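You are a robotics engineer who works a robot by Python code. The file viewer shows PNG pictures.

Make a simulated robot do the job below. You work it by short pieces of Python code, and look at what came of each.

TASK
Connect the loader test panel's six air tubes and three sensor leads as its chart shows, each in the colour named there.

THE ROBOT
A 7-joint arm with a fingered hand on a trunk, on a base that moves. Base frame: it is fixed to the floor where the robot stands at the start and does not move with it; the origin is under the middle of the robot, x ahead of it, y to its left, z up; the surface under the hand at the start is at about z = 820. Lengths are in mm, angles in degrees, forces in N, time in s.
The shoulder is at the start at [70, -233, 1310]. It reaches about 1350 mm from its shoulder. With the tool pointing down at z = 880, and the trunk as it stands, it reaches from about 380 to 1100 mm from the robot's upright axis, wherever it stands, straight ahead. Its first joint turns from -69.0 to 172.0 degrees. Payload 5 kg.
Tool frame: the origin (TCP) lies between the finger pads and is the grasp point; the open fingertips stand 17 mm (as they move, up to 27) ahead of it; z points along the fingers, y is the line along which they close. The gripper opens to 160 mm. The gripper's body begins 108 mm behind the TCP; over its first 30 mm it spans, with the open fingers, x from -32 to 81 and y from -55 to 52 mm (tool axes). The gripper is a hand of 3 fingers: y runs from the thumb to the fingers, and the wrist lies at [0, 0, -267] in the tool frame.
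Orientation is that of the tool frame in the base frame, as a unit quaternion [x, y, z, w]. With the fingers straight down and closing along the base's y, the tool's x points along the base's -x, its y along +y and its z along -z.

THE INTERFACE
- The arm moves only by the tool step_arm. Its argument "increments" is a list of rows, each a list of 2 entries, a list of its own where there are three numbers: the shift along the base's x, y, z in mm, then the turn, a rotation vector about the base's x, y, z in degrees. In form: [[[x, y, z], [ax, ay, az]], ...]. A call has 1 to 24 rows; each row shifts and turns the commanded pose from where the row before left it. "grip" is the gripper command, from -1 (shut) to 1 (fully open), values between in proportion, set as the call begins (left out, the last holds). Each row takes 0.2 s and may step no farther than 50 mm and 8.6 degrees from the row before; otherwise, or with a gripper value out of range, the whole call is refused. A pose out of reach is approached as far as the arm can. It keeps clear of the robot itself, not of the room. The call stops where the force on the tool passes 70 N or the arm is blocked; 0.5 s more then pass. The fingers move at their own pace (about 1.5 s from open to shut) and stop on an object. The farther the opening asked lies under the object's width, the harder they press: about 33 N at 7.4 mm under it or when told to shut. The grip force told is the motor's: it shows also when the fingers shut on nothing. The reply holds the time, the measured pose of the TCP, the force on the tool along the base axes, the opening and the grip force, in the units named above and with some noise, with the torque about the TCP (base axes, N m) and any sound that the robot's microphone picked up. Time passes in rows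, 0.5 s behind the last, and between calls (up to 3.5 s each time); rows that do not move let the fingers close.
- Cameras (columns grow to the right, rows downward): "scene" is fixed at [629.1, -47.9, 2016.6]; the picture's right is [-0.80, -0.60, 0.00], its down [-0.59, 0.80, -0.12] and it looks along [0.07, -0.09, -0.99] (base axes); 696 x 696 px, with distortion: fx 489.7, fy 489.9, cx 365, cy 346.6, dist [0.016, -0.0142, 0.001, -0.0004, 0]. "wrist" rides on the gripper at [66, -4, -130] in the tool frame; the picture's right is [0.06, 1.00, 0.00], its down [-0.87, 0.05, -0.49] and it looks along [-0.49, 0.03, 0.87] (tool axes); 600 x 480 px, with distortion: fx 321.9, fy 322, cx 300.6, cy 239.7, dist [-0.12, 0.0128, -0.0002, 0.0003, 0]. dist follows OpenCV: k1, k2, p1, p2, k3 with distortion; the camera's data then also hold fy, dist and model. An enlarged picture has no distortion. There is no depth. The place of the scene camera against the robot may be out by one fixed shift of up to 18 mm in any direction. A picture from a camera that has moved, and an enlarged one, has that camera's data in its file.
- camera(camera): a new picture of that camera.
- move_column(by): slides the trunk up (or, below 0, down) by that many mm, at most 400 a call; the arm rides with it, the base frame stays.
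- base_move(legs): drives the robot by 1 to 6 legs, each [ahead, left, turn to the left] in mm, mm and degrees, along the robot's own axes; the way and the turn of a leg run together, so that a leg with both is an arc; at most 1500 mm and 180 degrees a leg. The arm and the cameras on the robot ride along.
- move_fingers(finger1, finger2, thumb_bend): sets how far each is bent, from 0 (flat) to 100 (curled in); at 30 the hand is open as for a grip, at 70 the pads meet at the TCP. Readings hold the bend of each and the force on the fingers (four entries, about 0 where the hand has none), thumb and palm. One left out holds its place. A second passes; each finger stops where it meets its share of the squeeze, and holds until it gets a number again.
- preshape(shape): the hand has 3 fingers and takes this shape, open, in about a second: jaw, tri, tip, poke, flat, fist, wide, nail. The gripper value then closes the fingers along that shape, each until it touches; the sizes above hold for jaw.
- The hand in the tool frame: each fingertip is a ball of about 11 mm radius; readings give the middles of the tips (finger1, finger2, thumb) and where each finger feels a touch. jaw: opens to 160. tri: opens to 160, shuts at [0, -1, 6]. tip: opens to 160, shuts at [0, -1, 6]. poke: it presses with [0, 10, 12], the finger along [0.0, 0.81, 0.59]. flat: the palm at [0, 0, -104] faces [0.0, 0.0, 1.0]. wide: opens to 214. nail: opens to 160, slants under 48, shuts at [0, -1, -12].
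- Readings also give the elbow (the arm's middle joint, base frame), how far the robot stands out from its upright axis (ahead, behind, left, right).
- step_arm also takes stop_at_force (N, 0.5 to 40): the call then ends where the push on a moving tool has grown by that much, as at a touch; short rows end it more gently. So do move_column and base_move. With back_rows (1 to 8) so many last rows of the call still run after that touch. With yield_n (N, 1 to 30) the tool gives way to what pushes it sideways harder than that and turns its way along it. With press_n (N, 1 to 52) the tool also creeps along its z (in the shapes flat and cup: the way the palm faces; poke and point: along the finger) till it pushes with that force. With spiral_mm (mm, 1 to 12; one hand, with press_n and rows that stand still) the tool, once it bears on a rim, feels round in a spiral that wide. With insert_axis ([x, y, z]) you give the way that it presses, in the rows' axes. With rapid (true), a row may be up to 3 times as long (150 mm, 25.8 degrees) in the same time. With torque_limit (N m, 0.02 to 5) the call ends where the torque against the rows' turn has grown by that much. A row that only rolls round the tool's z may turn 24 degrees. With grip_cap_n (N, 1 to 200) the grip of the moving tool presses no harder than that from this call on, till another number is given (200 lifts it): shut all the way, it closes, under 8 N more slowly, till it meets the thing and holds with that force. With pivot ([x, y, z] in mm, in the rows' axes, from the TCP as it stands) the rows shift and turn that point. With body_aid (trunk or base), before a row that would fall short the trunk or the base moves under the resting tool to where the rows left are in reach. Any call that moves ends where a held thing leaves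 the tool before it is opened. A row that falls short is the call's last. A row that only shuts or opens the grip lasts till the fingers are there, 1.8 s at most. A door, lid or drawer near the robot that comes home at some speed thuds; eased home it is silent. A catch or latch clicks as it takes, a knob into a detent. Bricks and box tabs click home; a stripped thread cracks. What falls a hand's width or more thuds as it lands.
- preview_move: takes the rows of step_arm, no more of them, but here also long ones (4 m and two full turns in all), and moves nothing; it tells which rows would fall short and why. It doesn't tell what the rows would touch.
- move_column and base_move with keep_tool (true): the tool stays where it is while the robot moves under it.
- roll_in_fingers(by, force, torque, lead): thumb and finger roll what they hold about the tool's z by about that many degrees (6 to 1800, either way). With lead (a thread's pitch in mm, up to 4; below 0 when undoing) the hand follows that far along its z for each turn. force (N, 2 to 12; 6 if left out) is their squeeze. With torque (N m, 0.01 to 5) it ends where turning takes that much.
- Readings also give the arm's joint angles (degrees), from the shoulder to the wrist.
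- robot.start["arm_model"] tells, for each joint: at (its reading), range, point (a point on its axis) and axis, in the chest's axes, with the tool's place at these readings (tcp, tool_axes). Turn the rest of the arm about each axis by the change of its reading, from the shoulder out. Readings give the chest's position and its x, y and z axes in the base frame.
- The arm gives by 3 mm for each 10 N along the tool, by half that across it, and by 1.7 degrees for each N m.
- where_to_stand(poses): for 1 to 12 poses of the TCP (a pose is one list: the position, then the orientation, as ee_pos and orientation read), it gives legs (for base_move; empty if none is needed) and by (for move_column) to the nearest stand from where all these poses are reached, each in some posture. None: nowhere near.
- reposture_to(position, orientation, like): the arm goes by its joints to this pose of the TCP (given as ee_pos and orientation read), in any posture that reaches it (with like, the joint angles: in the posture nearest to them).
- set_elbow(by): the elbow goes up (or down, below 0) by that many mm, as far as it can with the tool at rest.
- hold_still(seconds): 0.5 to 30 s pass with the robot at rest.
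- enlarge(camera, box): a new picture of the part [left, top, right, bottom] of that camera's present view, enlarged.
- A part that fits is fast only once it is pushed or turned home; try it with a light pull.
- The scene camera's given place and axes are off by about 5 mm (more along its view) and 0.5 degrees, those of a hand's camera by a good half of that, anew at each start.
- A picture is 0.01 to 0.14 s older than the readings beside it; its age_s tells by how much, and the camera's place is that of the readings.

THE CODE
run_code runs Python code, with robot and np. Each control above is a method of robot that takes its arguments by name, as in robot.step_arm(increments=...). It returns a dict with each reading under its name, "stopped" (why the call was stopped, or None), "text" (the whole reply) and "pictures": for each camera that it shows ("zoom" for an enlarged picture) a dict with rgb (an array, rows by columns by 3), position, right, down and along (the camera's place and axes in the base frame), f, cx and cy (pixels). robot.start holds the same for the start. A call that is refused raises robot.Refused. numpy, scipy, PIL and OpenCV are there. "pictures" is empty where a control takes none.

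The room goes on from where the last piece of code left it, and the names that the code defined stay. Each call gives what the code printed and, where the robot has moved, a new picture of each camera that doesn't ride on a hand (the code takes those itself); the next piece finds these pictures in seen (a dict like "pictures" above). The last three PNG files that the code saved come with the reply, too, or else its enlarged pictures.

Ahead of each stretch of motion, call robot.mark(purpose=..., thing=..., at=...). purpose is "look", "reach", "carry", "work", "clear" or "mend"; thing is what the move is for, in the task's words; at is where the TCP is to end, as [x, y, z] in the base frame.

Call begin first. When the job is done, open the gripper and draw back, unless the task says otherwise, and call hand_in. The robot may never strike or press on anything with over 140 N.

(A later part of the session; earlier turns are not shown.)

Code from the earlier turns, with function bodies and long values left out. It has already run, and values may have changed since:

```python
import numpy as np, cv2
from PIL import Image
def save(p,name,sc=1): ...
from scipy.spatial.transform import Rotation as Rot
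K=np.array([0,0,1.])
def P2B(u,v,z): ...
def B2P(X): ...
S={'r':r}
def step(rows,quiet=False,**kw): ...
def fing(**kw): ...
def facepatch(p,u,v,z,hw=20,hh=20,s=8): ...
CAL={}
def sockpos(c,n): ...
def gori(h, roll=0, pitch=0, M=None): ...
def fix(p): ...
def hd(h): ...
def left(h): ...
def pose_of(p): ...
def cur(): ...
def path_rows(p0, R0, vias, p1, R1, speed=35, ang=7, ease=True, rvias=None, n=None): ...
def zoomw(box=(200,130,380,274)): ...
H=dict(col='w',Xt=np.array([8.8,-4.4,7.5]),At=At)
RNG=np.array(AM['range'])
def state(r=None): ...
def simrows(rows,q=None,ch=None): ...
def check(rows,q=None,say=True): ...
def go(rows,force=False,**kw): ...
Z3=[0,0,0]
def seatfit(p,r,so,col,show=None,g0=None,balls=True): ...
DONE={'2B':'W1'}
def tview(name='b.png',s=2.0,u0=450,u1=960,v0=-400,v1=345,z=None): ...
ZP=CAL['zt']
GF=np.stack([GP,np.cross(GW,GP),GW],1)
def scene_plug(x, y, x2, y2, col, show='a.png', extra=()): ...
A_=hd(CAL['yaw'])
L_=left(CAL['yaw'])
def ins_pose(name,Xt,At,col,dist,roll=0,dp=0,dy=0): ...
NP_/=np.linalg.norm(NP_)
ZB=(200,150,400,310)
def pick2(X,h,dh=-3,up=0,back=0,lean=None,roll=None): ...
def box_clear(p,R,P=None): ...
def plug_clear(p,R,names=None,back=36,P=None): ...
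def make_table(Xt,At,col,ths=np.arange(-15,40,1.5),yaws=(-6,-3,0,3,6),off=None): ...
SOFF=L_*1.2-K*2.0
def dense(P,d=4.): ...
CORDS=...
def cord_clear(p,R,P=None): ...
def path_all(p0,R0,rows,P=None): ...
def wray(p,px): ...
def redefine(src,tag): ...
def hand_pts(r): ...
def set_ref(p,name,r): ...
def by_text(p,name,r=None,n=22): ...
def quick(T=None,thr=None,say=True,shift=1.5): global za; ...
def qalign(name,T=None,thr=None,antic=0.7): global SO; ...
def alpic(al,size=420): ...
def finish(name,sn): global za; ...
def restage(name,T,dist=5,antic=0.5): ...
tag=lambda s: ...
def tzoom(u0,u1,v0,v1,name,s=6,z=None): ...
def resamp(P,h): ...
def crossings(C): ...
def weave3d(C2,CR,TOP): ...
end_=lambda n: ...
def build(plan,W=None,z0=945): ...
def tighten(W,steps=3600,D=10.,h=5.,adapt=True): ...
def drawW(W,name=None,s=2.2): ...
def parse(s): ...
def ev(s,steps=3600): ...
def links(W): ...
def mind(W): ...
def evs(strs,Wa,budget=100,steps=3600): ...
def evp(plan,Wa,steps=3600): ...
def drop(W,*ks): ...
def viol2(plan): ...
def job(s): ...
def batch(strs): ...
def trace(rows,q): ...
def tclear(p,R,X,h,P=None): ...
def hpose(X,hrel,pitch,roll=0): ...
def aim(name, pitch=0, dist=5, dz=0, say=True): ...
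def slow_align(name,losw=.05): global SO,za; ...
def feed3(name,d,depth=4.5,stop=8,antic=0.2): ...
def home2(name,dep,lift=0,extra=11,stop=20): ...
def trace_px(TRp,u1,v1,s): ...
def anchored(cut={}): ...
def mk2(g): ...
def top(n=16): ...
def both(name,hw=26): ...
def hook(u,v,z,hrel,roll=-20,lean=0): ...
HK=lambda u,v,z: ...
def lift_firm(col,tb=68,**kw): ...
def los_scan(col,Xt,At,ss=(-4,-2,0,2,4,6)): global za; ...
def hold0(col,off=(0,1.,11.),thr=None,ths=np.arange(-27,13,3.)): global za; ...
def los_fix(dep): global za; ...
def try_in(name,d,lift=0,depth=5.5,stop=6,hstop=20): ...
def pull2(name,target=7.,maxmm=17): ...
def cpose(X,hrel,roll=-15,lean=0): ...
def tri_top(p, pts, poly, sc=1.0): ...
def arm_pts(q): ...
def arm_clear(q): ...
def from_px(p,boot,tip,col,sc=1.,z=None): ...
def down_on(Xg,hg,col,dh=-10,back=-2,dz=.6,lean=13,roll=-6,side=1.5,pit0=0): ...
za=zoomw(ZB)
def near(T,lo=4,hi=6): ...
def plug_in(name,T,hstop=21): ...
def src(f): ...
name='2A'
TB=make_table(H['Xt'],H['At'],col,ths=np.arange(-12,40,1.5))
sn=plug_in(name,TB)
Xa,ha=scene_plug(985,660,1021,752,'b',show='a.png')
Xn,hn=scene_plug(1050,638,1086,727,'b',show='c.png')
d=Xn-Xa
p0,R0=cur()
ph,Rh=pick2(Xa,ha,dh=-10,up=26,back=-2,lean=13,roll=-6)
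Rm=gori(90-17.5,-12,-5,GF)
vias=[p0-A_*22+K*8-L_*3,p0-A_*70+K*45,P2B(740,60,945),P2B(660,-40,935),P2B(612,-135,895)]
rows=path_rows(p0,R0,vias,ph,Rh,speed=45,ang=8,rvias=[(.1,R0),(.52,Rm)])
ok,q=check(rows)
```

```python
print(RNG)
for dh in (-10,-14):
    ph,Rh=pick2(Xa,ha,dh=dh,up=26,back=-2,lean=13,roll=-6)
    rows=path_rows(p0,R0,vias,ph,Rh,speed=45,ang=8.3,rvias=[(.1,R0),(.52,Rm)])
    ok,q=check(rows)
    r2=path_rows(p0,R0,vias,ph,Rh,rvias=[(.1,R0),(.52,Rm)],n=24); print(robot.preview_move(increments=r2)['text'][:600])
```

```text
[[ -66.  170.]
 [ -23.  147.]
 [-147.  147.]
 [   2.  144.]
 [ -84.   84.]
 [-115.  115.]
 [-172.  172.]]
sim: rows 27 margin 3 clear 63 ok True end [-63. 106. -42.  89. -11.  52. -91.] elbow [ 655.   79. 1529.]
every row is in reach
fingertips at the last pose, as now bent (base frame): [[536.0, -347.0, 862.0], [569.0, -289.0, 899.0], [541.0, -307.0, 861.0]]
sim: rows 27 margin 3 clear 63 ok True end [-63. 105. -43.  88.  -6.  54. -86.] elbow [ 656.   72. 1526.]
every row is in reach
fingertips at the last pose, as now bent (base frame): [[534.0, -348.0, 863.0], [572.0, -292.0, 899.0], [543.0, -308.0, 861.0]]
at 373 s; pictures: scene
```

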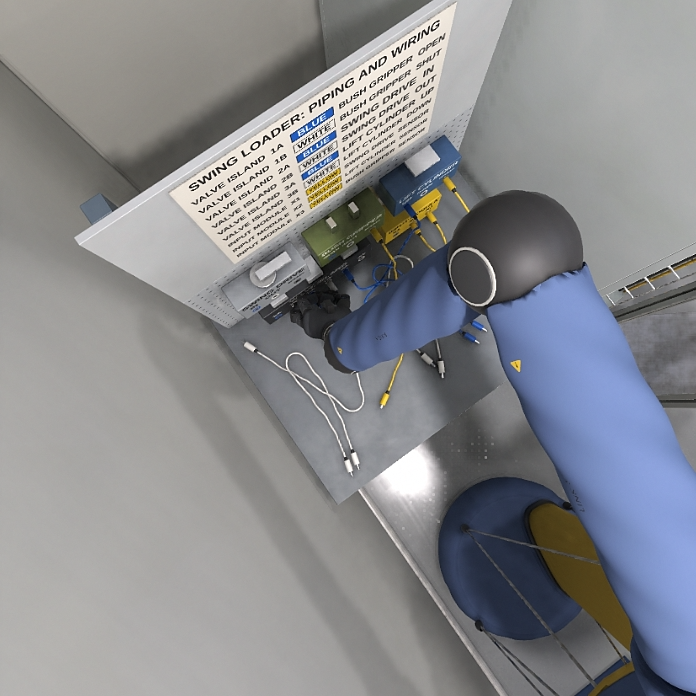

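```python
r=fing(finger1=67)
p0,R0=cur(); ph,Rh=pick2(Xa,ha,dh=-12,up=26,back=-2,lean=13,roll=-6)
vias=[p0-A_*22+K*8-L_*3,p0-A_*70+K*45,P2B(740,60,945),P2B(660,-40,935),P2B(612,-135,895)]
rows=path_rows(p0,R0,vias,ph,Rh,speed=45,ang=8.3,rvias=[(.1,R0),(.52,Rm)])
robot.mark(purpose='reach',thing='blue tube plug for 1A',at=ph.tolist())
r=go(rows); state()
Xg,hg,pg_=fitg(Xa,ha,'b',scene=False,loww=.02)
save(robot.camera(camera='wrist')['pictures']['wrist'],'c.png'); tview('b.png')
```

```text
t 374.8 bend [67.0, 100.0, 61.0] tips [[15.1, 18.2, 4.9], [-14.9, -25.5, -52.4], [-0.2, -21.2, -3.8]] ff [2.3, 0.1, 0.0, 0.1, 1.3, 0.0] gf 1.7 F(uvz) [-1.41 -1.18  1.7 ] stop None
sim: rows 27 margin 3 clear 58 ok True end [-63. 106. -43.  87.  -9.  54. -89.] elbow [ 656.   75. 1526.]
t 382.1 P [ 607.61 -149.93  863.9 ] F(uvz) [ 0.34 -0.73  0.1 ] M [-0.03, 0.01, 0.0] open 26.5 gf 0.2 J [-52.0, 102.8, -47.0, 87.1, -19.4, 52.9, -94.7] stop: None
J [-52.0, 102.8, -47.0, 87.1, -19.4, 52.9, -94.7] elbow [ 653.   48. 1531.] cl 73 P [ 607.61 -149.93  863.9 ] base [-137.3, 61.5, 63.1] ff [0.0, 0.1, 0.0, 0.1, 0.0, 0.0] stop None []
plug [ 608.  -156.6  826.3] heading rel -158.6 pitch -1.5 cost -0.53
at 382 s; pictures: scene, a.png, c.png, b.png
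```

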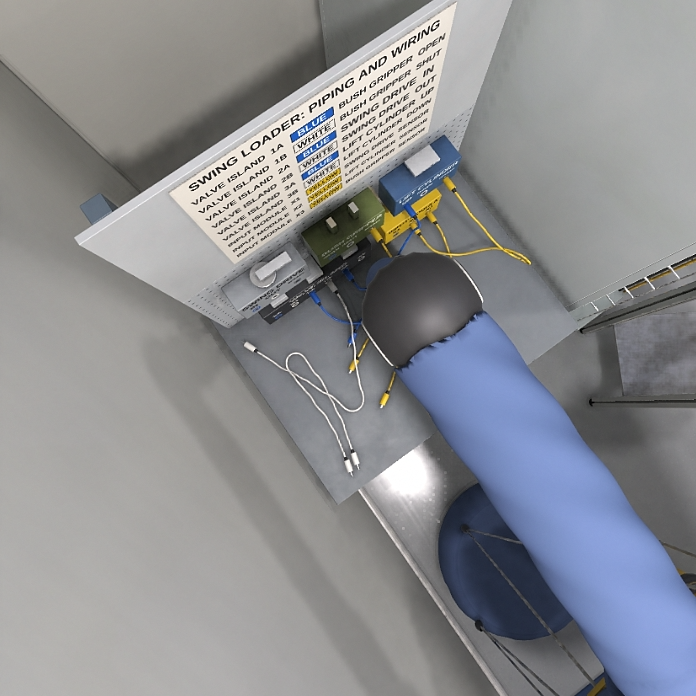

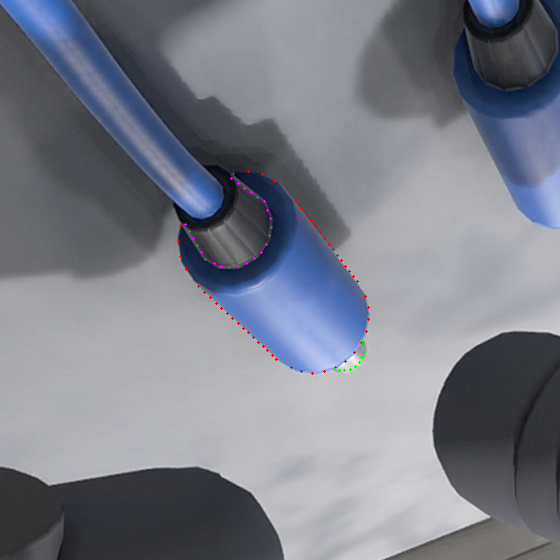

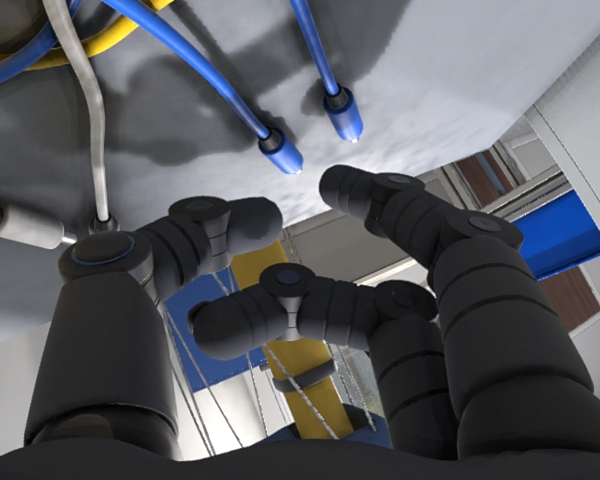

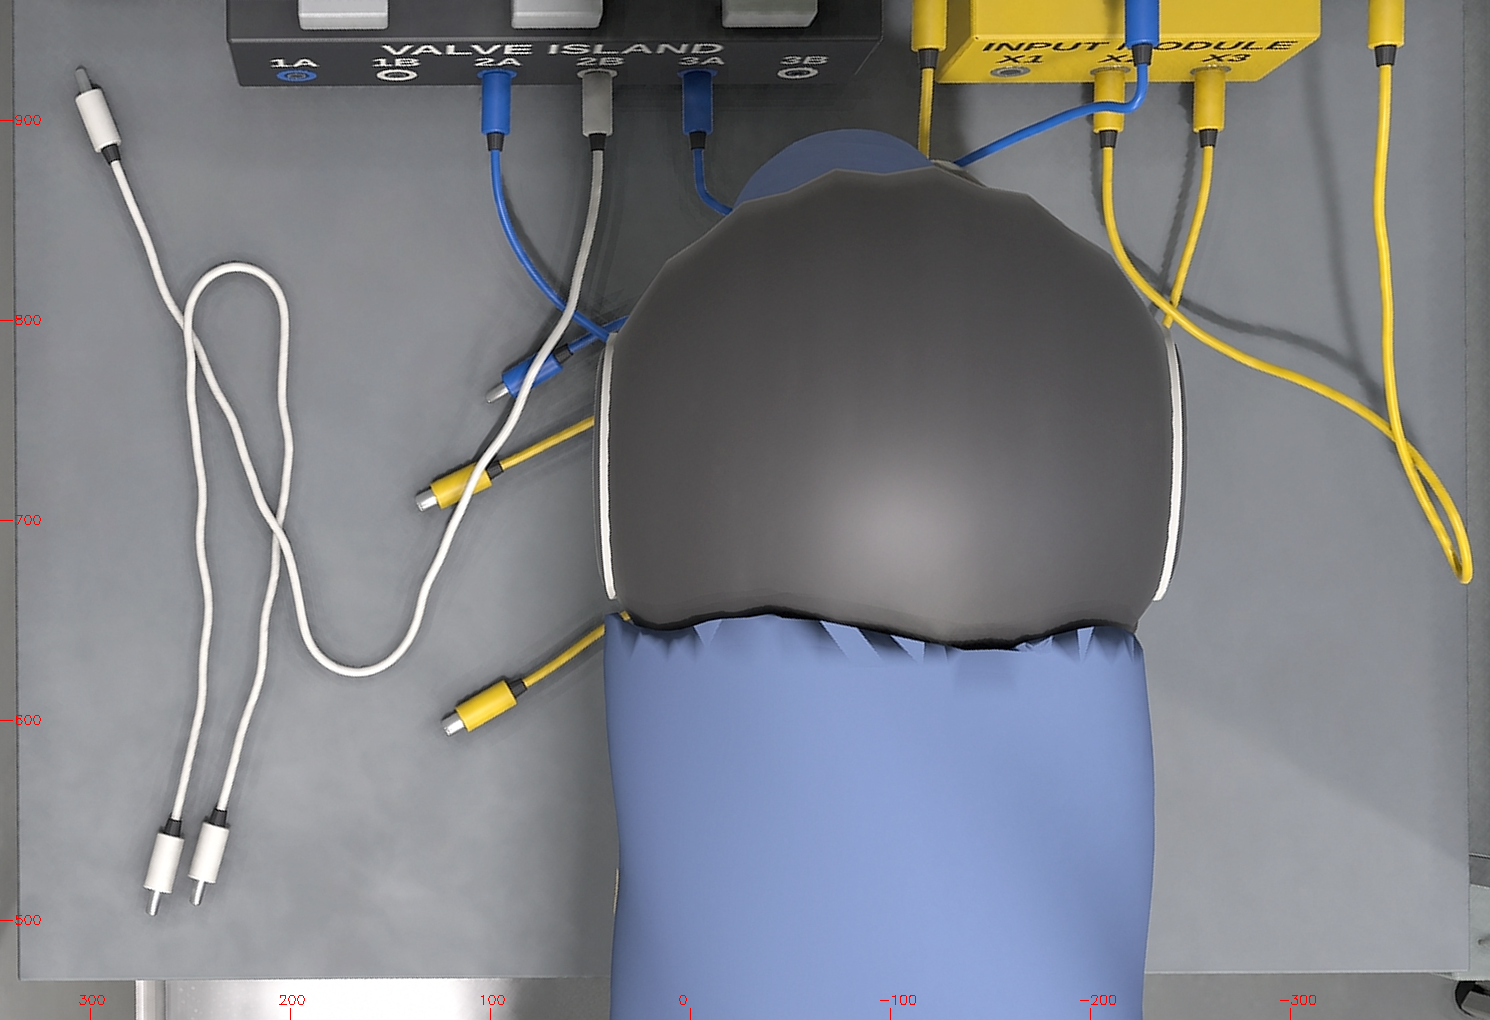

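```python
Pq=hand_pts(S['r'])
for side in (1,0,-1,-2):
    pg,Rg=pick2(np.r_[Xg[:2],ZP]+left(hg)*side,hg,dh=-10,up=.6,back=-2,lean=13,roll=-6); print(side,tclear(pg,Rg,Xg,hg,Pq),tclear(pg,Rg,Xn+(Xg-Xa),hn,Pq))
e=down_on(np.r_[Xg[:2],ZP],hg,'b',dh=-10,back=-1.5,dz=.6,lean=13,roll=-6,side=-.5)
```

```text
1 (2.7, 'f1tip') (0.3, 'f1tip')
0 (1.8, 'f1tip') (1.2, 'f1tip')
-1 (1.0, 'f1tip') (1.8, 'f1tip')
-2 (0.2, 'f1tip') (2.4, 'f1tip')
sim: rows 3 margin 8 clear 75 ok True end [-58. 100. -38.  85. -26.  51. -99.] elbow [ 657.   32. 1507.]
t 384.0 P [ 607.07 -151.56  840.4 ] F(uvz) [0.42 0.34 0.1 ] M [-0.02, -0.02, -0.02] open 23.7 gf 0.2 J [-51.8, 99.1, -41.3, 84.9, -30.9, 50.0, -102.4] stop: None
vs plan along,left,z [0.9 0.3 0.8] ff [0.1, 0.1, 0.0, 0.0, 0.1, 0.0] []
plug [ 608.2 -156.3  826.4] heading rel -158.8 pitch -1.2 cost -0.42
plug in tool [10.29 -1.49  8.91] to go (fwd,left,up) [-1.2 -0.5 -0.8] Fz 0.1
at 384 s; pictures: scene, a.png
```

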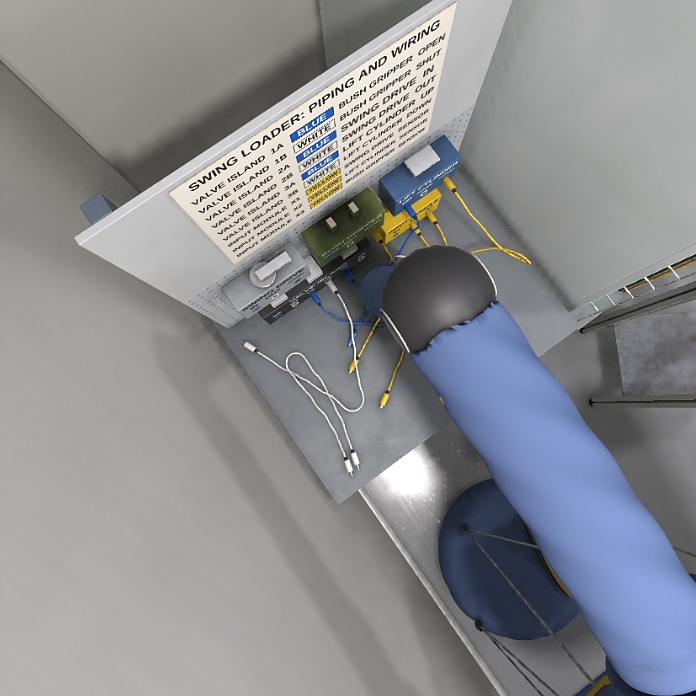

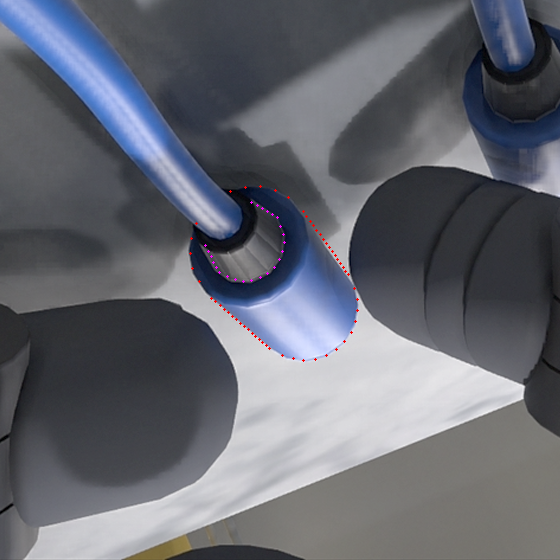

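```python
r=step([[(-hd(hg)*1.0-K*2.0).tolist(),Z3]]); print(r['finger forces'])
r=fing(finger1=78)
ft=np.array(r['fingertips']); print('tip distance',np.linalg.norm(ft[0]-ft[2]).round(1))
save(zoomw(ZB),'a.png')
```

```text
t 384.7 P [ 608.8  -150.71  839.2 ] F(uvz) [-0.37 -1.16  4.8 ] M [0.12, -0.04, 0.01] open 26.0 gf 2.1 J [-51.1, 98.4, -41.1, 84.3, -32.5, 49.9, -103.5] stop: None
[0.2, 0.0, 0.0, 0.0, 3.8, 0.1]
t 386.0 bend [73.0, 100.0, 61.0] tips [[14.7, 4.5, -0.2], [-14.9, -25.5, -52.4], [0.4, -21.3, -5.2]] ff [15.6, 0.1, 0.0, 0.1, 7.7, 0.0] gf 11.9 F(uvz) [-1.07 -3.59  8.9 ] stop None
tip distance 29.9
at 386 s; pictures: scene, a.png
```

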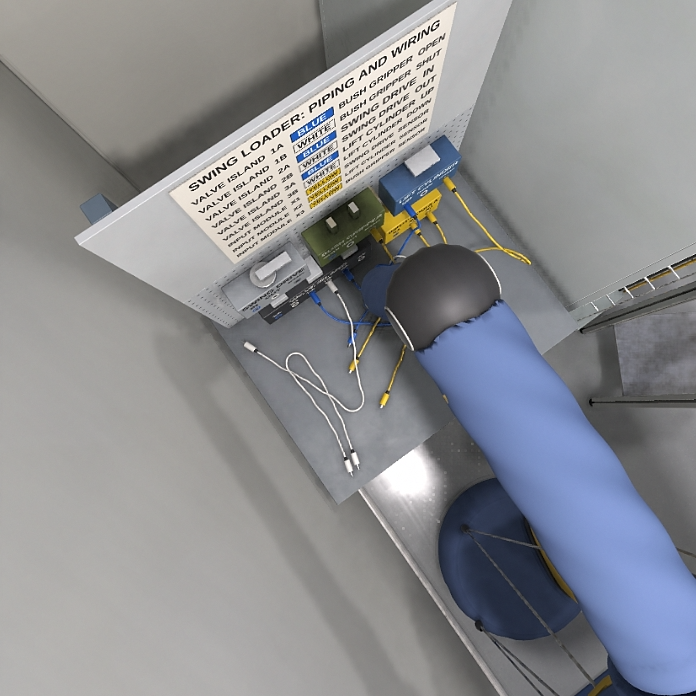

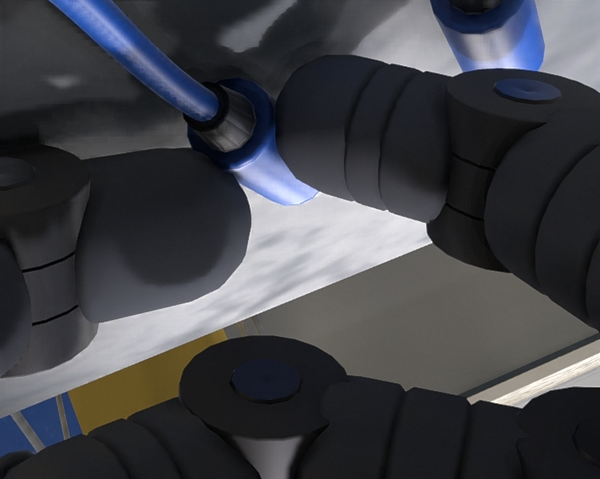

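```python
name='1A'; col='b'
robot.mark(purpose='carry',thing='blue tube plug for 1A',at=(sockpos(CAL,name)-A_*25).tolist())
r=step([[(K*4).tolist(),Z3],[(K*6).tolist(),Z3]],quiet=True); print('lifted ff',r['finger forces'],r['fingertips'])
hold0('b',off=(1,1.5,11))
```

```text
lifted ff [16.6, 0.0, 0.1, 0.0, 16.9, 0.0] [[15.6, 5.0, 1.3], [-14.9, -25.5, -52.4], [0.2, -19.1, -5.4]]
first guess [ 8.05 -4.96  8.44] [-12.06   3.92] -0.22
hold [ 8.39 -5.13  8.07] [-0.56  0.39  0.73] cost -0.283 x [-0.2 -0.2 -0.5 -0.6 -1.5] | behind 7.9 off axis 6.7 R [13.2 18.2] yaw,pitch [-26.1   1.6]
los costs [-0.27 -0.29 -0.28 -0.28 -0.26 -0.26] -> -1.2
hold [ 8.88 -5.19  6.94] [-0.56  0.38  0.74] behind 6.8 off axis 6.2 yaw,pitch [-25.9   1. ]
at 387 s; pictures: scene, a.png
```

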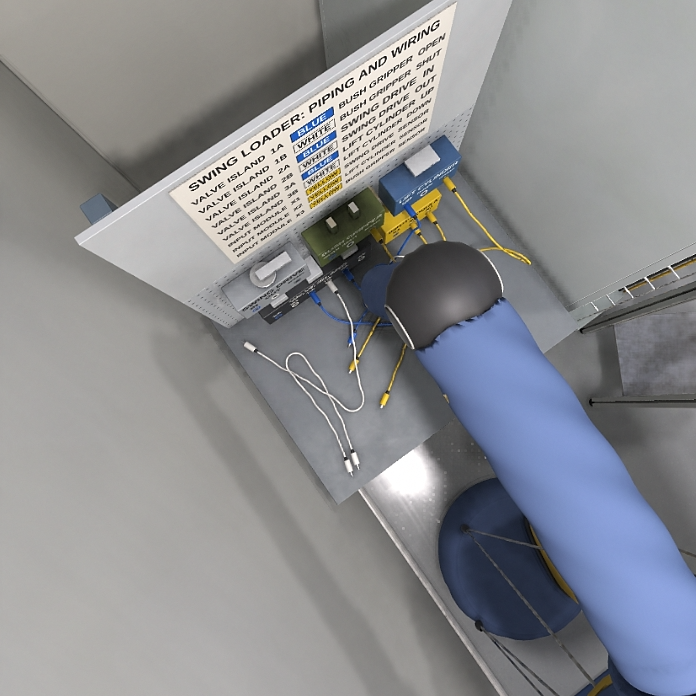

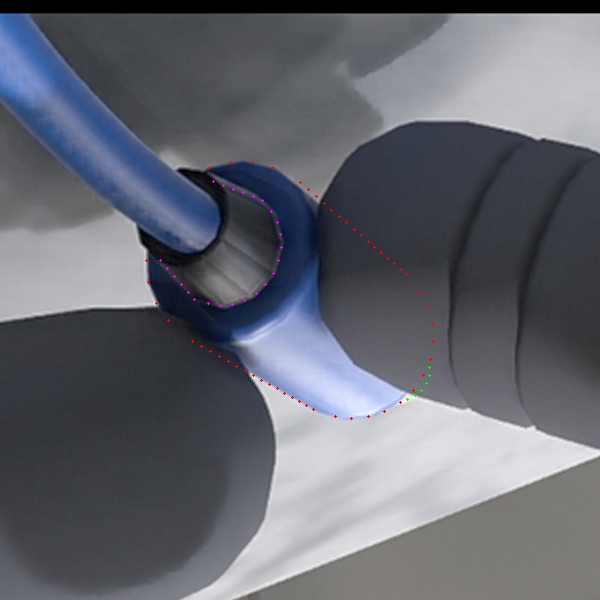

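```python
TB=make_table(H['Xt'],H['At'],col,ths=np.arange(-12,40,1.5))
P=hand_pts(S['r'])
At=Rot.from_rotvec(-NP_*np.radians(4)).apply(H['At'])
roll=-8
pb,Rb=ins_pose(name,H['Xt'],At,col,-12,roll,0,0); print(box_clear(pb,Rb,P),plug_clear(pb,Rb,P=P),cord_clear(pb,Rb,P))
pb,Rb=ins_pose(name,H['Xt'],At,col,8,roll,0,0); pb+=SOFF+K*.5
p0,R0=cur()
W=[((606,-135,872),192,2),((608,-60,902),168,4),((650,55,915),130,4),((735,155,912),85,4),((810,196,892),35,2)]
Wp=[hpose(P2B(*x),h,p,-8) for x,h,p in W]
vias=[w[0] for w in Wp]+[pb-A_*16+K*1]
def fr(p0,vias,p1):
    Q=np.array([p0]+list(vias)+[p1]); d=np.r_[0,np.cumsum(np.linalg.norm(np.diff(Q,axis=0),axis=1))]; return d[1:-1]/d[-1]
f_=fr(p0,vias,pb)
rows=path_rows(p0,R0,vias,pb,Rb,speed=34,ang=7.5,rvias=[(f_[i],Wp[i][1]) for i in range(5)]+[(f_[5],Rb)])
ok,q=check(rows); trace(rows,None); path_all(p0,R0,rows,P); print([arm_clear(o[0]) for o in simrows(rows,None)[::6]])
```

```text
(7.2, 'f1d') {} {}
sim: rows 29 margin 21 clear 52 ok True end [  61.   98. -111.  101.  -30.  -47.  109.] elbow [ 643.  -93. 1499.]
     [-43. 100. -51.  86. -26.  53. -98.] 23 69 [ 658.   14. 1527.]
     [-20. 102. -78.  87.   1.  64. -65.] 45 54 [ 652.  -16. 1565.]
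     [   8.  102. -104.   87.   28.   64.  -28.] 43 56 [ 642.  -70. 1572.]
     [  26.  103. -119.   89.   43.   53.   -2.] 28 74 [ 633. -108. 1571.]
     [  34.  105. -125.   93.   48.   36.   14.] 22 106 [ 627. -129. 1572.]
     [  39.  106. -125.   99.   46.   16.   25.] 22 140 [ 622. -142. 1573.]
     [  43.  106. -124.  105.   41.   -5.   35.] 23 170 [ 620. -150. 1571.]
     [  47.  105. -121.  109.   32.  -28.   48.] 26 176 [ 624. -144. 1555.]
     [  52.  103. -116.  109.    7.  -45.   73.] 31 183 [ 631. -131. 1533.]
     [  61.   98. -112.  102.  -31.  -49.  110.] 35 119 [ 643.  -94. 1499.]
     [  61.   98. -111.  101.  -30.  -47.  109.] 36 119 [ 643.  -93. 1499.]
0 [ 608. -147.  862.] box (99, None) wall 200 tab 20 {} {}
1 [ 605. -138.  880.] box (99, None) wall 202 tab 39 {} {}
2 [ 603. -123.  893.] box (99, None) wall 212 tab 52 {} {}
3 [603. -99. 904.] box (99, None) wall 230 tab 62 {} {}
4 [606. -72. 912.] box (99, None) wall 241 tab 69 {} {}
5 [609. -48. 916.] box (99, None) wall 249 tab 74 {} {}
6 [615. -25. 920.] box (99, None) wall 256 tab 78 {} {}
7 [623.  -2. 923.] box (99, None) wall 264 tab 81 {} {}
8 [632.  22. 926.] box (99, None) wall 275 tab 83 {} {}
9 [643.  44. 927.] box (99, None) wall 286 tab 84 {} {}
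10 [654.  63. 927.] box (99, None) wall 285 tab 85 {} {}
11 [666.  82. 927.] box (99, None) wall 268 tab 85 {} {}
12 [679. 100. 927.] box (99, None) wall 252 tab 84 {} {}
13 [694. 118. 926.] box (99, None) wall 237 tab 84 {} {}
14 [709. 134. 926.] box (99, None) wall 222 tab 83 {} {}
15 [725. 148. 925.] box (99, None) wall 208 tab 82 {} {}
16 [740. 159. 924.] box (99, None) wall 195 tab 82 {} {}
17 [751. 165. 922.] box (99, None) wall 185 tab 80 {} {}
18 [762. 172. 920.] box (99, None) wall 174 tab 78 {} {}
19 [773. 179. 917.] box (99, None) wall 164 tab 75 {} {}
20 [785. 185. 913.] box (99, None) wall 155 tab 71 {} {}
21 [796. 191. 909.] box (96.2, 'thd') wall 146 tab 68 {} {}
22 [808. 195. 905.] box (90.1, 'thtip') wall 136 tab 64 {} {}
23 [819. 198. 902.] box (81.4, 'thtip') wall 127 tab 60 {} {}
24 [830. 198. 897.] box (73.0, 'thtip') wall 119 tab 56 {} {}
25 [841. 197. 891.] box (64.4, 'thtip') wall 113 tab 52 {} {}
26 [852. 196. 887.] box (55.3, 'thtip') wall 109 tab 48 {} {}
27 [865. 195. 885.] box (40.8, 'f1d') wall 104 tab 46 {} {}
28 [879. 195. 884.] box (27.2, 'f1d') wall 104 tab 46 {} {}
[{'GS': 27}, {'GS': 31}, {}, {}, {}, {}, {}, {}, {}, {}]
at 387 s; pictures: none, as the robot has not moved
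```

```python
robot.mark(purpose='carry',thing='blue tube plug to 1A',at=pb.tolist())
r=go(rows[:15]); F=np.linalg.norm(r['contact_force']); print(r['finger forces'],r['fingertips'],F)
if not r['stopped'] and F<2.2 and min(r['finger forces'][0],r['finger forces'][4])>10:
    r=go(rows[15:]); print(r['finger forces'],r['fingertips'])
    d=qalign(name,TB); zs=both(name)
tview('b.png')
```

```text
sim: rows 15 margin 21 clear 52 ok True end [  38.  106. -125.   97.   47.   23.   21.] elbow [ 623. -139. 1574.]
t 391.1 P [707.12 133.72 924.1 ] F(uvz) [ 0.03 -0.1  -0.8 ] M [0.05, 0.01, 0.0] open 13.7 gf 15.9 J [-2.1, 100.7, -99.7, 94.7, 63.4, 16.9, 27.7] stop: None
[16.2, 0.1, 0.0, 0.0, 16.5, 0.1] [[14.6, 5.3, 0.9], [-14.9, -25.5, -52.4], [0.7, -18.3, -4.8]] 0.806225774829855
sim: rows 14 margin 21 clear 124 ok True end [ 22.  97. -78. 101. -28. -47. 114.] elbow [ 649.  -57. 1527.]
t 394.3 P [878.32 194.31 883.8 ] F(uvz) [-0.44 -1.92 -0.4 ] M [0.01, 0.0, 0.06] open 13.7 gf 16.8 J [21.0, 97.2, -77.6, 101.1, -26.4, -46.3, 114.1] stop: None
[16.1, 0.0, 0.0, 0.0, 17.3, 0.0] [[14.6, 4.9, 1.2], [-14.9, -25.5, -52.4], [0.7, -18.3, -4.8]]
quick: Xt [ 9.84 -4.5   7.21] th [4.19 2.28] cost -0.22 yaw,pitch [2.3 0.4]
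socket by ring 1.15 off [-0.   -0.35 -0.32] socket-tip [ 7.49 -3.54  2.74]
at 395 s; pictures: scene, a.png, b.png
```

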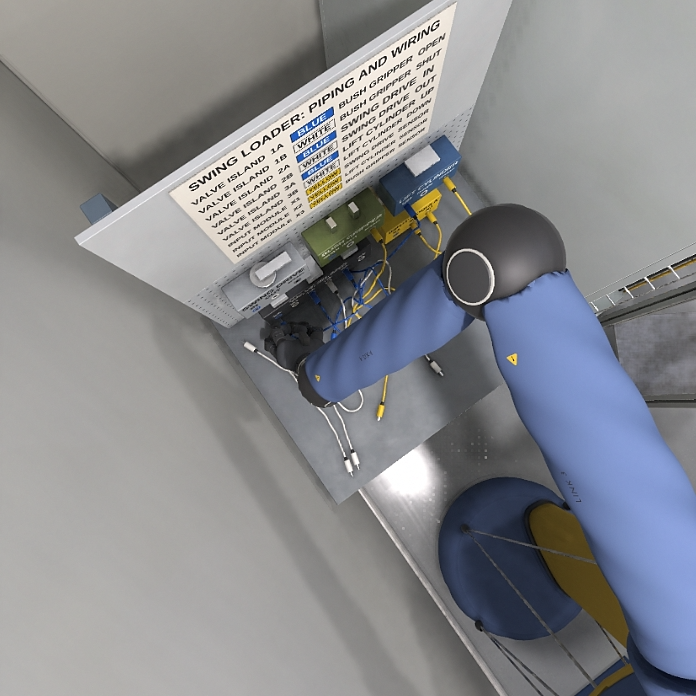

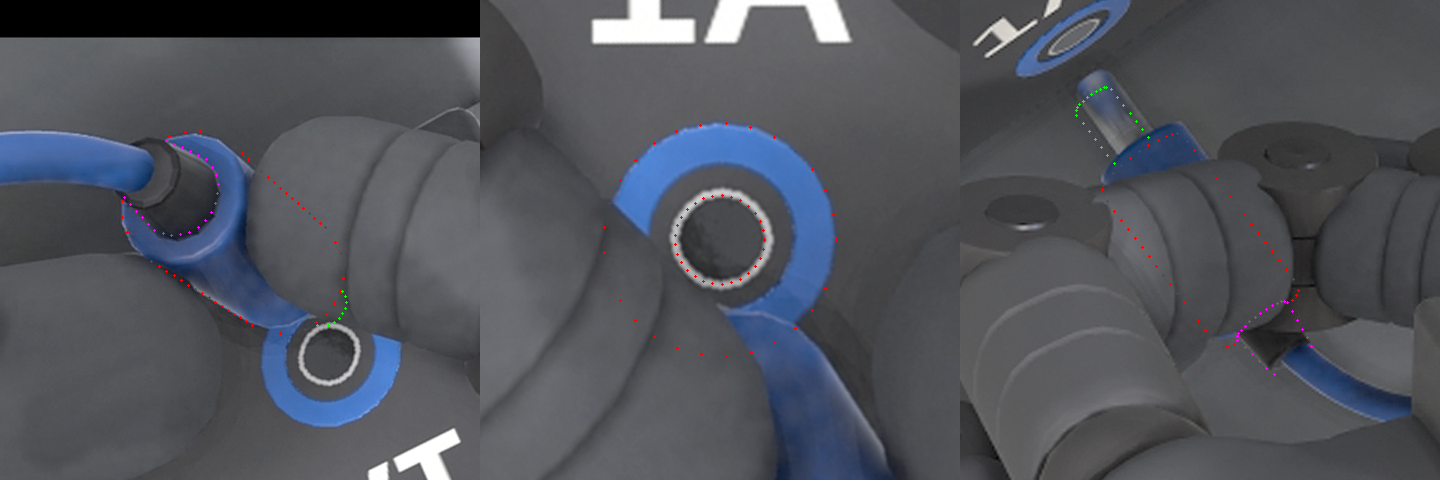

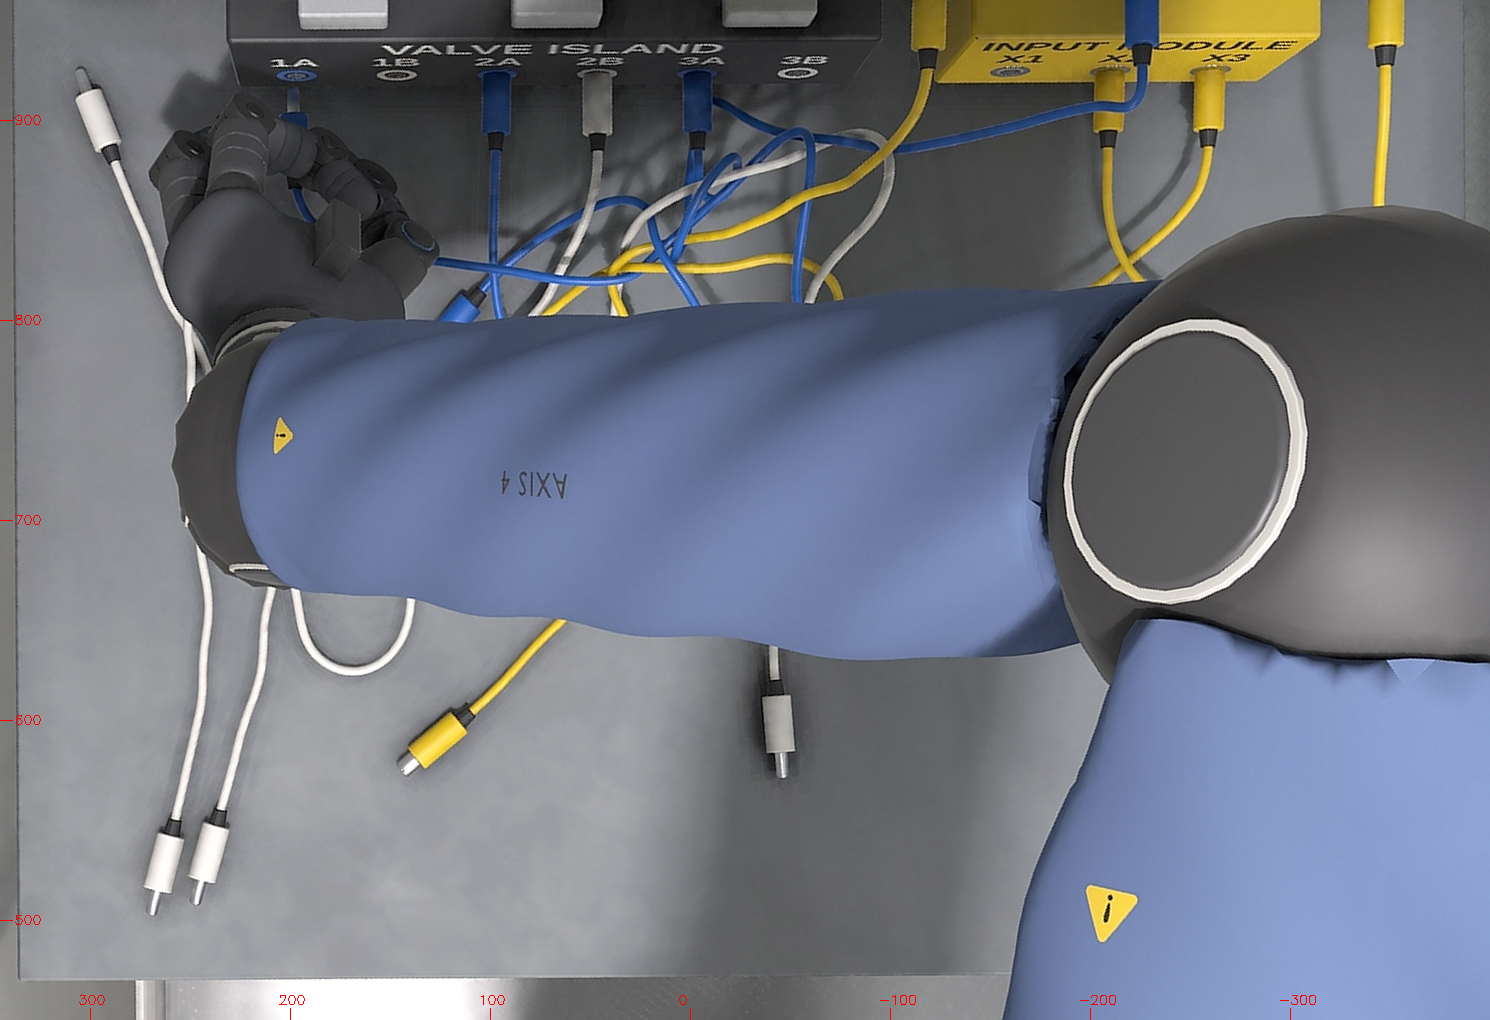

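```python
print(set_ref(za,name,S['r']).shape)
los_scan(col,H['Xt'],H['At'],ss=(-3,-1.5,0,1.5,3,4.5))
d=slow_align(name,3); zs=both(name)
```

```text
1A ref socket off [-0.   -0.36 -0.32] q 1.16 seen 0.28
(172, 352, 3)
los costs [-0.24 -0.25 -0.28 -0.28 -0.28 -0.28] -> 2.4
hold [ 8.78 -4.62  9.36] [-0.59  0.44  0.68] behind 7.8 off axis 8.3 yaw,pitch [2.1 1. ]
hold [ 8.8  -4.72  9.34] [-0.59  0.44  0.67] cost -0.282 x [-0.1 -0.  -0.   0.2  0.3] | behind 7.7 off axis 8.4 R [13.1 18.3] yaw,pitch [2.3 1.3]
socket by text 0.99 off [-0.   -0.06 -0.24] socket-tip [ 6.14 -2.81  3.69]
at 395 s; pictures: a.png
```

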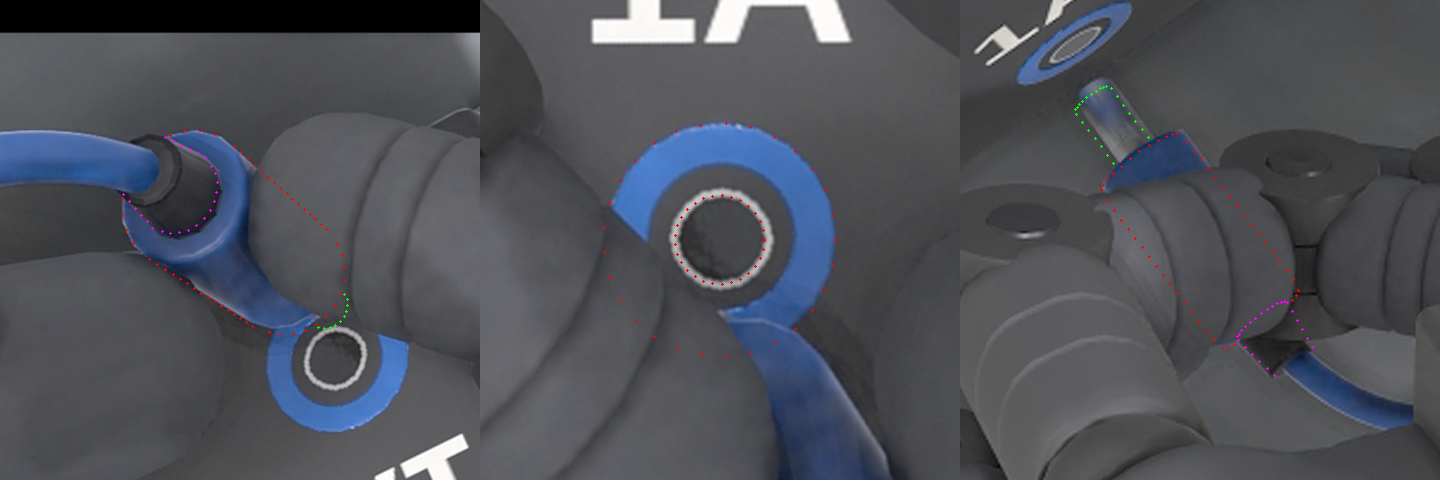

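```python
robot.mark(purpose='work',thing='blue tube plug into 1A',at=(cur()[0]+A_*20).tolist())
aim(name,pitch=0,dist=4,dz=0)
d=slow_align(name,3); zs=both(name)
```

```text
aim [ 2.1 -2.8  3.7] turn [-1.3 -2.3]
t 395.4 P [879.99 193.68 887.2 ] F(uvz) [-0.34 -1.26  0.  ] M [-0.02, 0.02, 0.04] open 13.7 gf 16.3 J [22.1, 97.4, -76.7, 100.7, -31.0, -44.3, 117.6] stop: None
hold [ 9.11 -4.78  9.52] [-0.58  0.42  0.7 ] cost -0.245 x [-0.  -0.4  0.  -0.2 -2.1] | behind 7.9 off axis 8.5 R [13.  18.4] yaw,pitch [-0.2 -2.3]
socket by text 0.95 off [-0.   -0.82  0.7 ] socket-tip [ 4.86 -0.99  1.03]
at 396 s; pictures: scene, a.png
```

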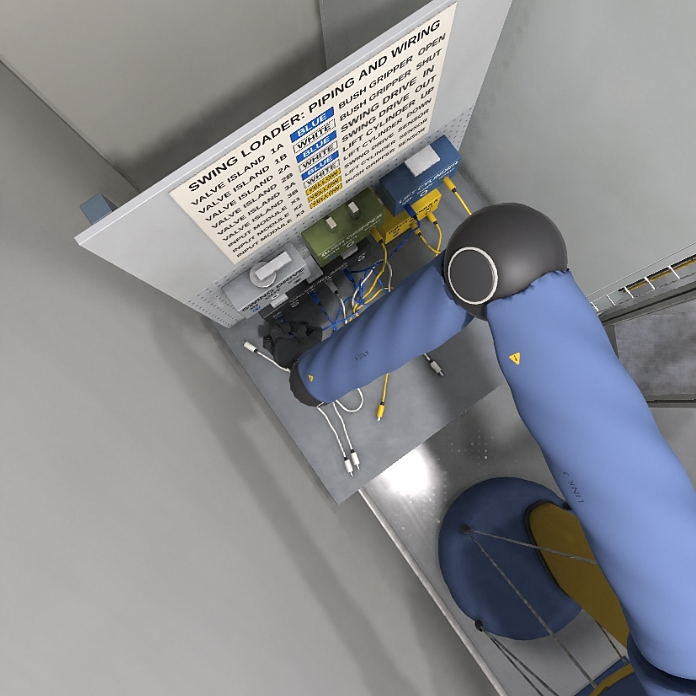

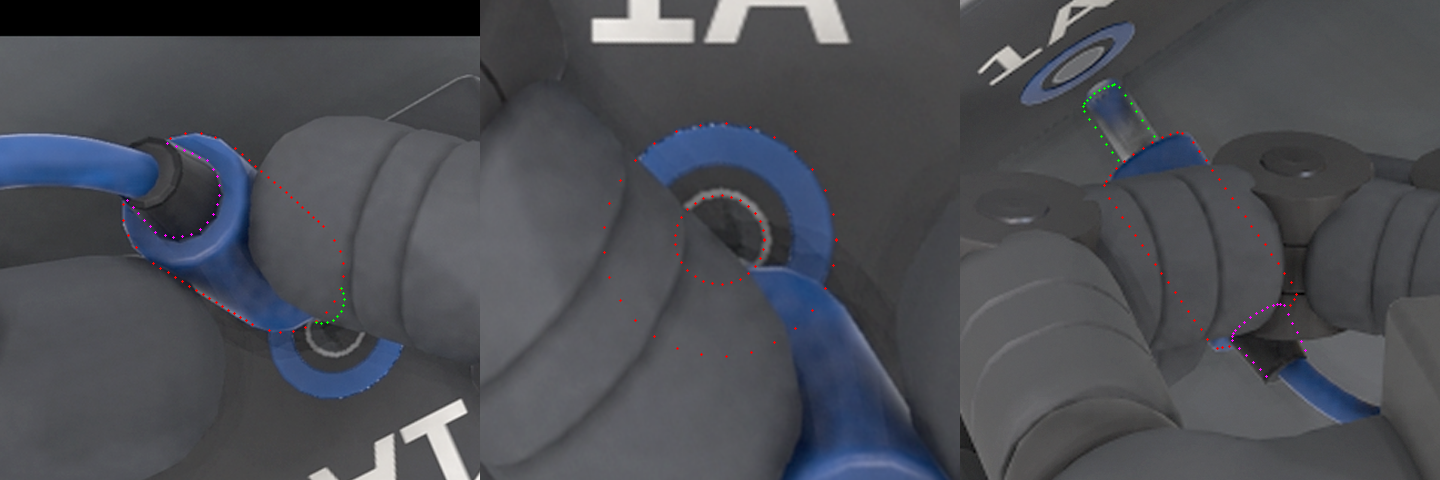

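```python
d=slow_align(name,3); d=d+L_*.2
sn=try_in(name,d,lift=0,depth=5,stop=7,hstop=21)
print(sn,S['dep'])
if sn: finish(name,sn)
else: d=slow_align(name,3); zs=both(name)
```

```text
hold [ 9.04 -5.05  9.49] [-0.58  0.41  0.7 ] cost -0.252 x [-0.3  0.1 -0.  -1.1 -0.2] | behind 7.8 off axis 8.5 R [13.2 18.4] yaw,pitch [-1.3 -2.5]
socket by text 0.93 off [-0.   -0.36  0.81] socket-tip [4.92 0.29 1.42]
t 397.5 P [889.33 194.32 890.  ] F(uvz) [-2.51 -0.69  0.1 ] M [0.01, 0.05, 0.05] open 13.7 gf 17.0 J [22.1, 97.4, -76.4, 99.6, -31.0, -43.2, 117.0] stop: None
   fed [9.3 1.3 1.1] pin depth by hand 4.4 F 2.5 ff [16.5, 0.0, 0.0, 0.0, 17.0, 0.1] []
t 399.7 P [905.14 196.37 889.9 ] F(uvz) [-9.84 -2.37 -0.2 ] M [-0.08, 0.03, 0.17] open 13.4 gf 18.3 J [21.9, 97.1, -76.3, 97.6, -29.7, -41.8, 115.1] stop: None
   pushed [15.3  1.  -1. ] [] ff [18.6, 0.0, 0.0, 0.1, 19.0, 0.1] [15.6, 4.5, 0.3] [0.4, -19.1, -4.7]
t 400.2 P [904.77 194.89 889.2 ] F(uvz) [ 2.51 -1.31  1.4 ] M [-0.05, -0.09, 0.09] open 13.4 gf 16.7 J [21.9, 97.2, -76.3, 98.0, -29.7, -42.5, 115.4] stop: None
False 4.379117838939652
hold [ 9.   -5.96  9.44] [-0.65  0.36  0.67] cost -0.084 x [-0.9  0.  -0.1 -4.5  2.4] | behind 7.5 off axis 9.3 R [14.5 19.3] yaw,pitch [-5.5  0.2]
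socket by text 0.87 off [-0.    1.21  0.16] socket-tip [-19.27   1.63  -1.1 ]
at 400 s; pictures: scene, a.png
```

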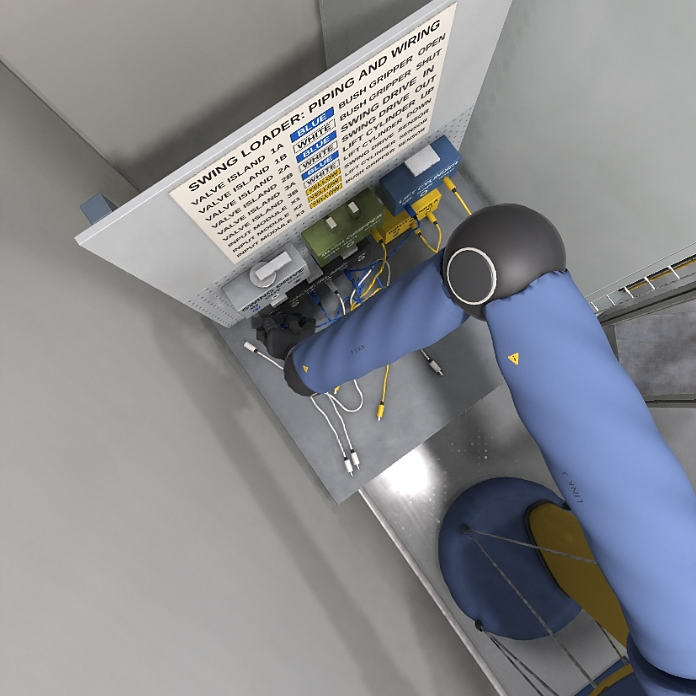

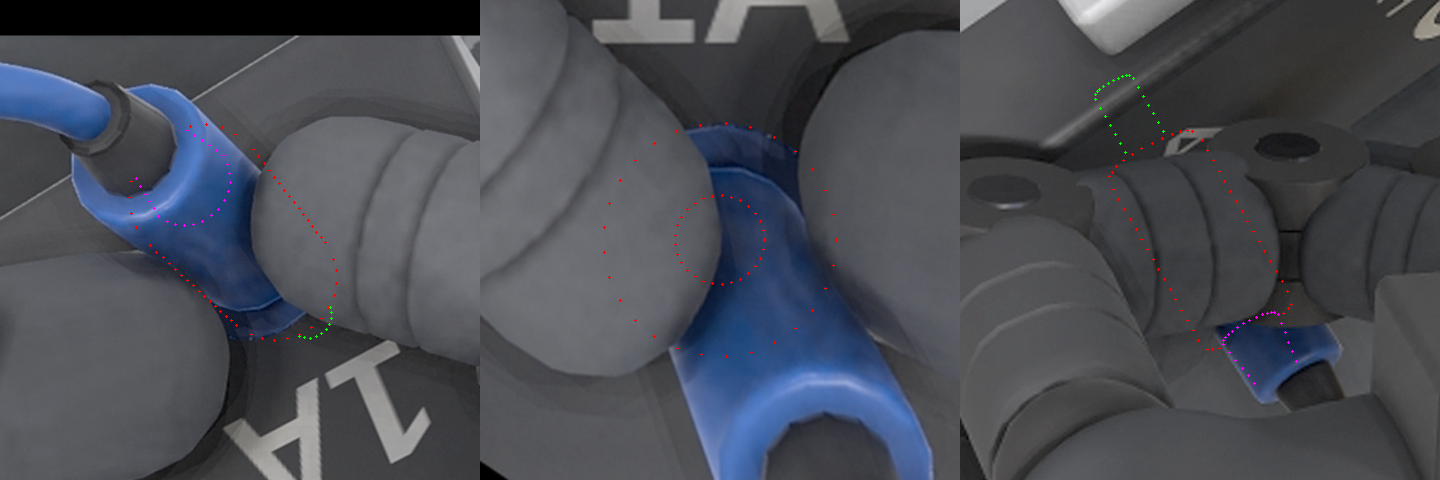

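```python
print(S['r']['text'][-500:])
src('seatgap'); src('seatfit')
z=zoomw(ZB); im=facepatch(fix(z),*B2P(sockpos(CAL,name)),hw=22,hh=22,s=12); Image.fromarray((255*(im/255.)**.7).astype(np.uint8)).save('c.png')
save(robot.camera(camera='wrist')['pictures']['wrist'],'b.png')
```

```text
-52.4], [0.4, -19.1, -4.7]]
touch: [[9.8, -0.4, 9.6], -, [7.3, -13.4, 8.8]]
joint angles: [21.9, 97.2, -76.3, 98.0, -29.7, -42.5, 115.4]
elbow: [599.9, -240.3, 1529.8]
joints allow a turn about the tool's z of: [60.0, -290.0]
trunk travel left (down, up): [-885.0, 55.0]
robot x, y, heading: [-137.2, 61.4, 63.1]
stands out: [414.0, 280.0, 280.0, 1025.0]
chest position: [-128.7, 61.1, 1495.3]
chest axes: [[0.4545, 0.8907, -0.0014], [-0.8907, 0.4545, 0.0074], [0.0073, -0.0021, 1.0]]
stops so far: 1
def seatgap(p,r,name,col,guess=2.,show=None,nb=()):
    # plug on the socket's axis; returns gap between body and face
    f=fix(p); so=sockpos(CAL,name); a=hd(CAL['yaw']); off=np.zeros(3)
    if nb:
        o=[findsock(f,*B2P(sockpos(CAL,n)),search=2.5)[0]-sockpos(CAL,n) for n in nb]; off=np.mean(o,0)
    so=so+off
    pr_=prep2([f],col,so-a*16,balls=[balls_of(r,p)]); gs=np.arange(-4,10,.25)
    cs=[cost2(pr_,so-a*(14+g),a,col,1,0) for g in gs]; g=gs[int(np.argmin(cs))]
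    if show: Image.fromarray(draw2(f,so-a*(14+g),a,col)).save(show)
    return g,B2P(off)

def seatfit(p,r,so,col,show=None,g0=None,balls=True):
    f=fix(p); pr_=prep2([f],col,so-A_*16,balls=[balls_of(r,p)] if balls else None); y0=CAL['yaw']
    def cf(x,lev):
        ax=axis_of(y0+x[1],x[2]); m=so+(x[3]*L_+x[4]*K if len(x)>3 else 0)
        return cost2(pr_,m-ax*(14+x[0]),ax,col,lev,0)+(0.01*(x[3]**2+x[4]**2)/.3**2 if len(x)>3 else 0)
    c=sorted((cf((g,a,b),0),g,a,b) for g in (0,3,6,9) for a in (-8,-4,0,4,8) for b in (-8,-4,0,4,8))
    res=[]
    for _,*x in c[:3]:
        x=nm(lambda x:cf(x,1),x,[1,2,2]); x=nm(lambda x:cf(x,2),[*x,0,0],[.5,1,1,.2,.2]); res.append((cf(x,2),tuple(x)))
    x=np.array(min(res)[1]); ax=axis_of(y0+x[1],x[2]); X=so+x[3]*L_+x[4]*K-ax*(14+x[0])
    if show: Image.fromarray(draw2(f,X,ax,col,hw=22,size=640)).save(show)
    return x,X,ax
at 400 s; pictures: c.png, b.png
```

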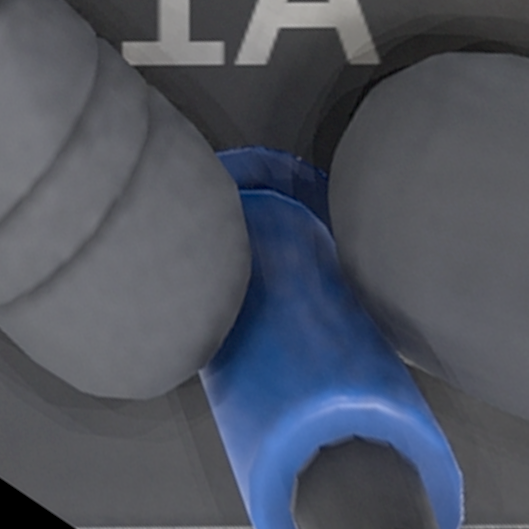

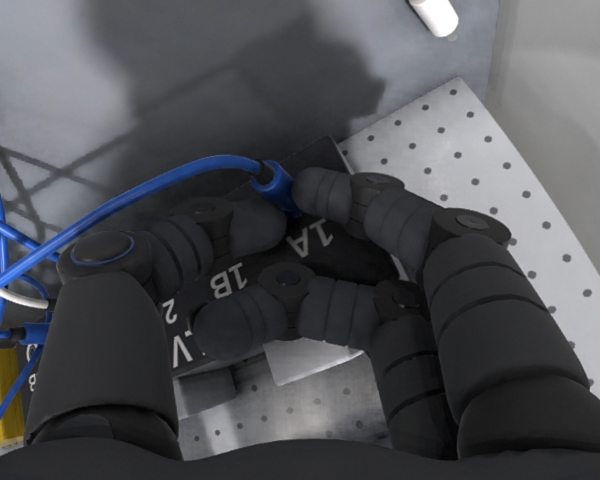

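```python
za=zoomw(ZB); Xs,c=by_text(za,name); x,X,ax=seatfit(za,S['r'],Xs,col,show='a.png'); print(x.round(2))
t,R=pose_of(za); Xt=R.inv().apply(X-t); At_=R.inv().apply(ax); ft=np.array(S['r']['fingertips']); dd=Xt-(ft[0]+ft[2])/2; al=dd@At_; pe=dd-al*At_
print('behind',al.round(1),'perp tool',pe.round(1),'perp uvz',B2P(R.apply(pe)).round(1))
mv=-A_*(8.5-al)+R.apply(pe)*(5/np.linalg.norm(pe)); print(B2P(mv))
print(box_clear(t,R,hand_pts(S['r'])),box_clear(t+mv,R,hand_pts(S['r'])))
```

```text
[ 3.71 -3.17 -3.08  0.01 -0.01]
behind -2.9 perp tool [ 6.2 -2.6  6.6] perp uvz [-0.4  1.3 -9.3]
[-11.62   0.6   -4.95]
(0.0, 'f1d') (11.1, 'f1d')
at 400 s; pictures: a.png
```

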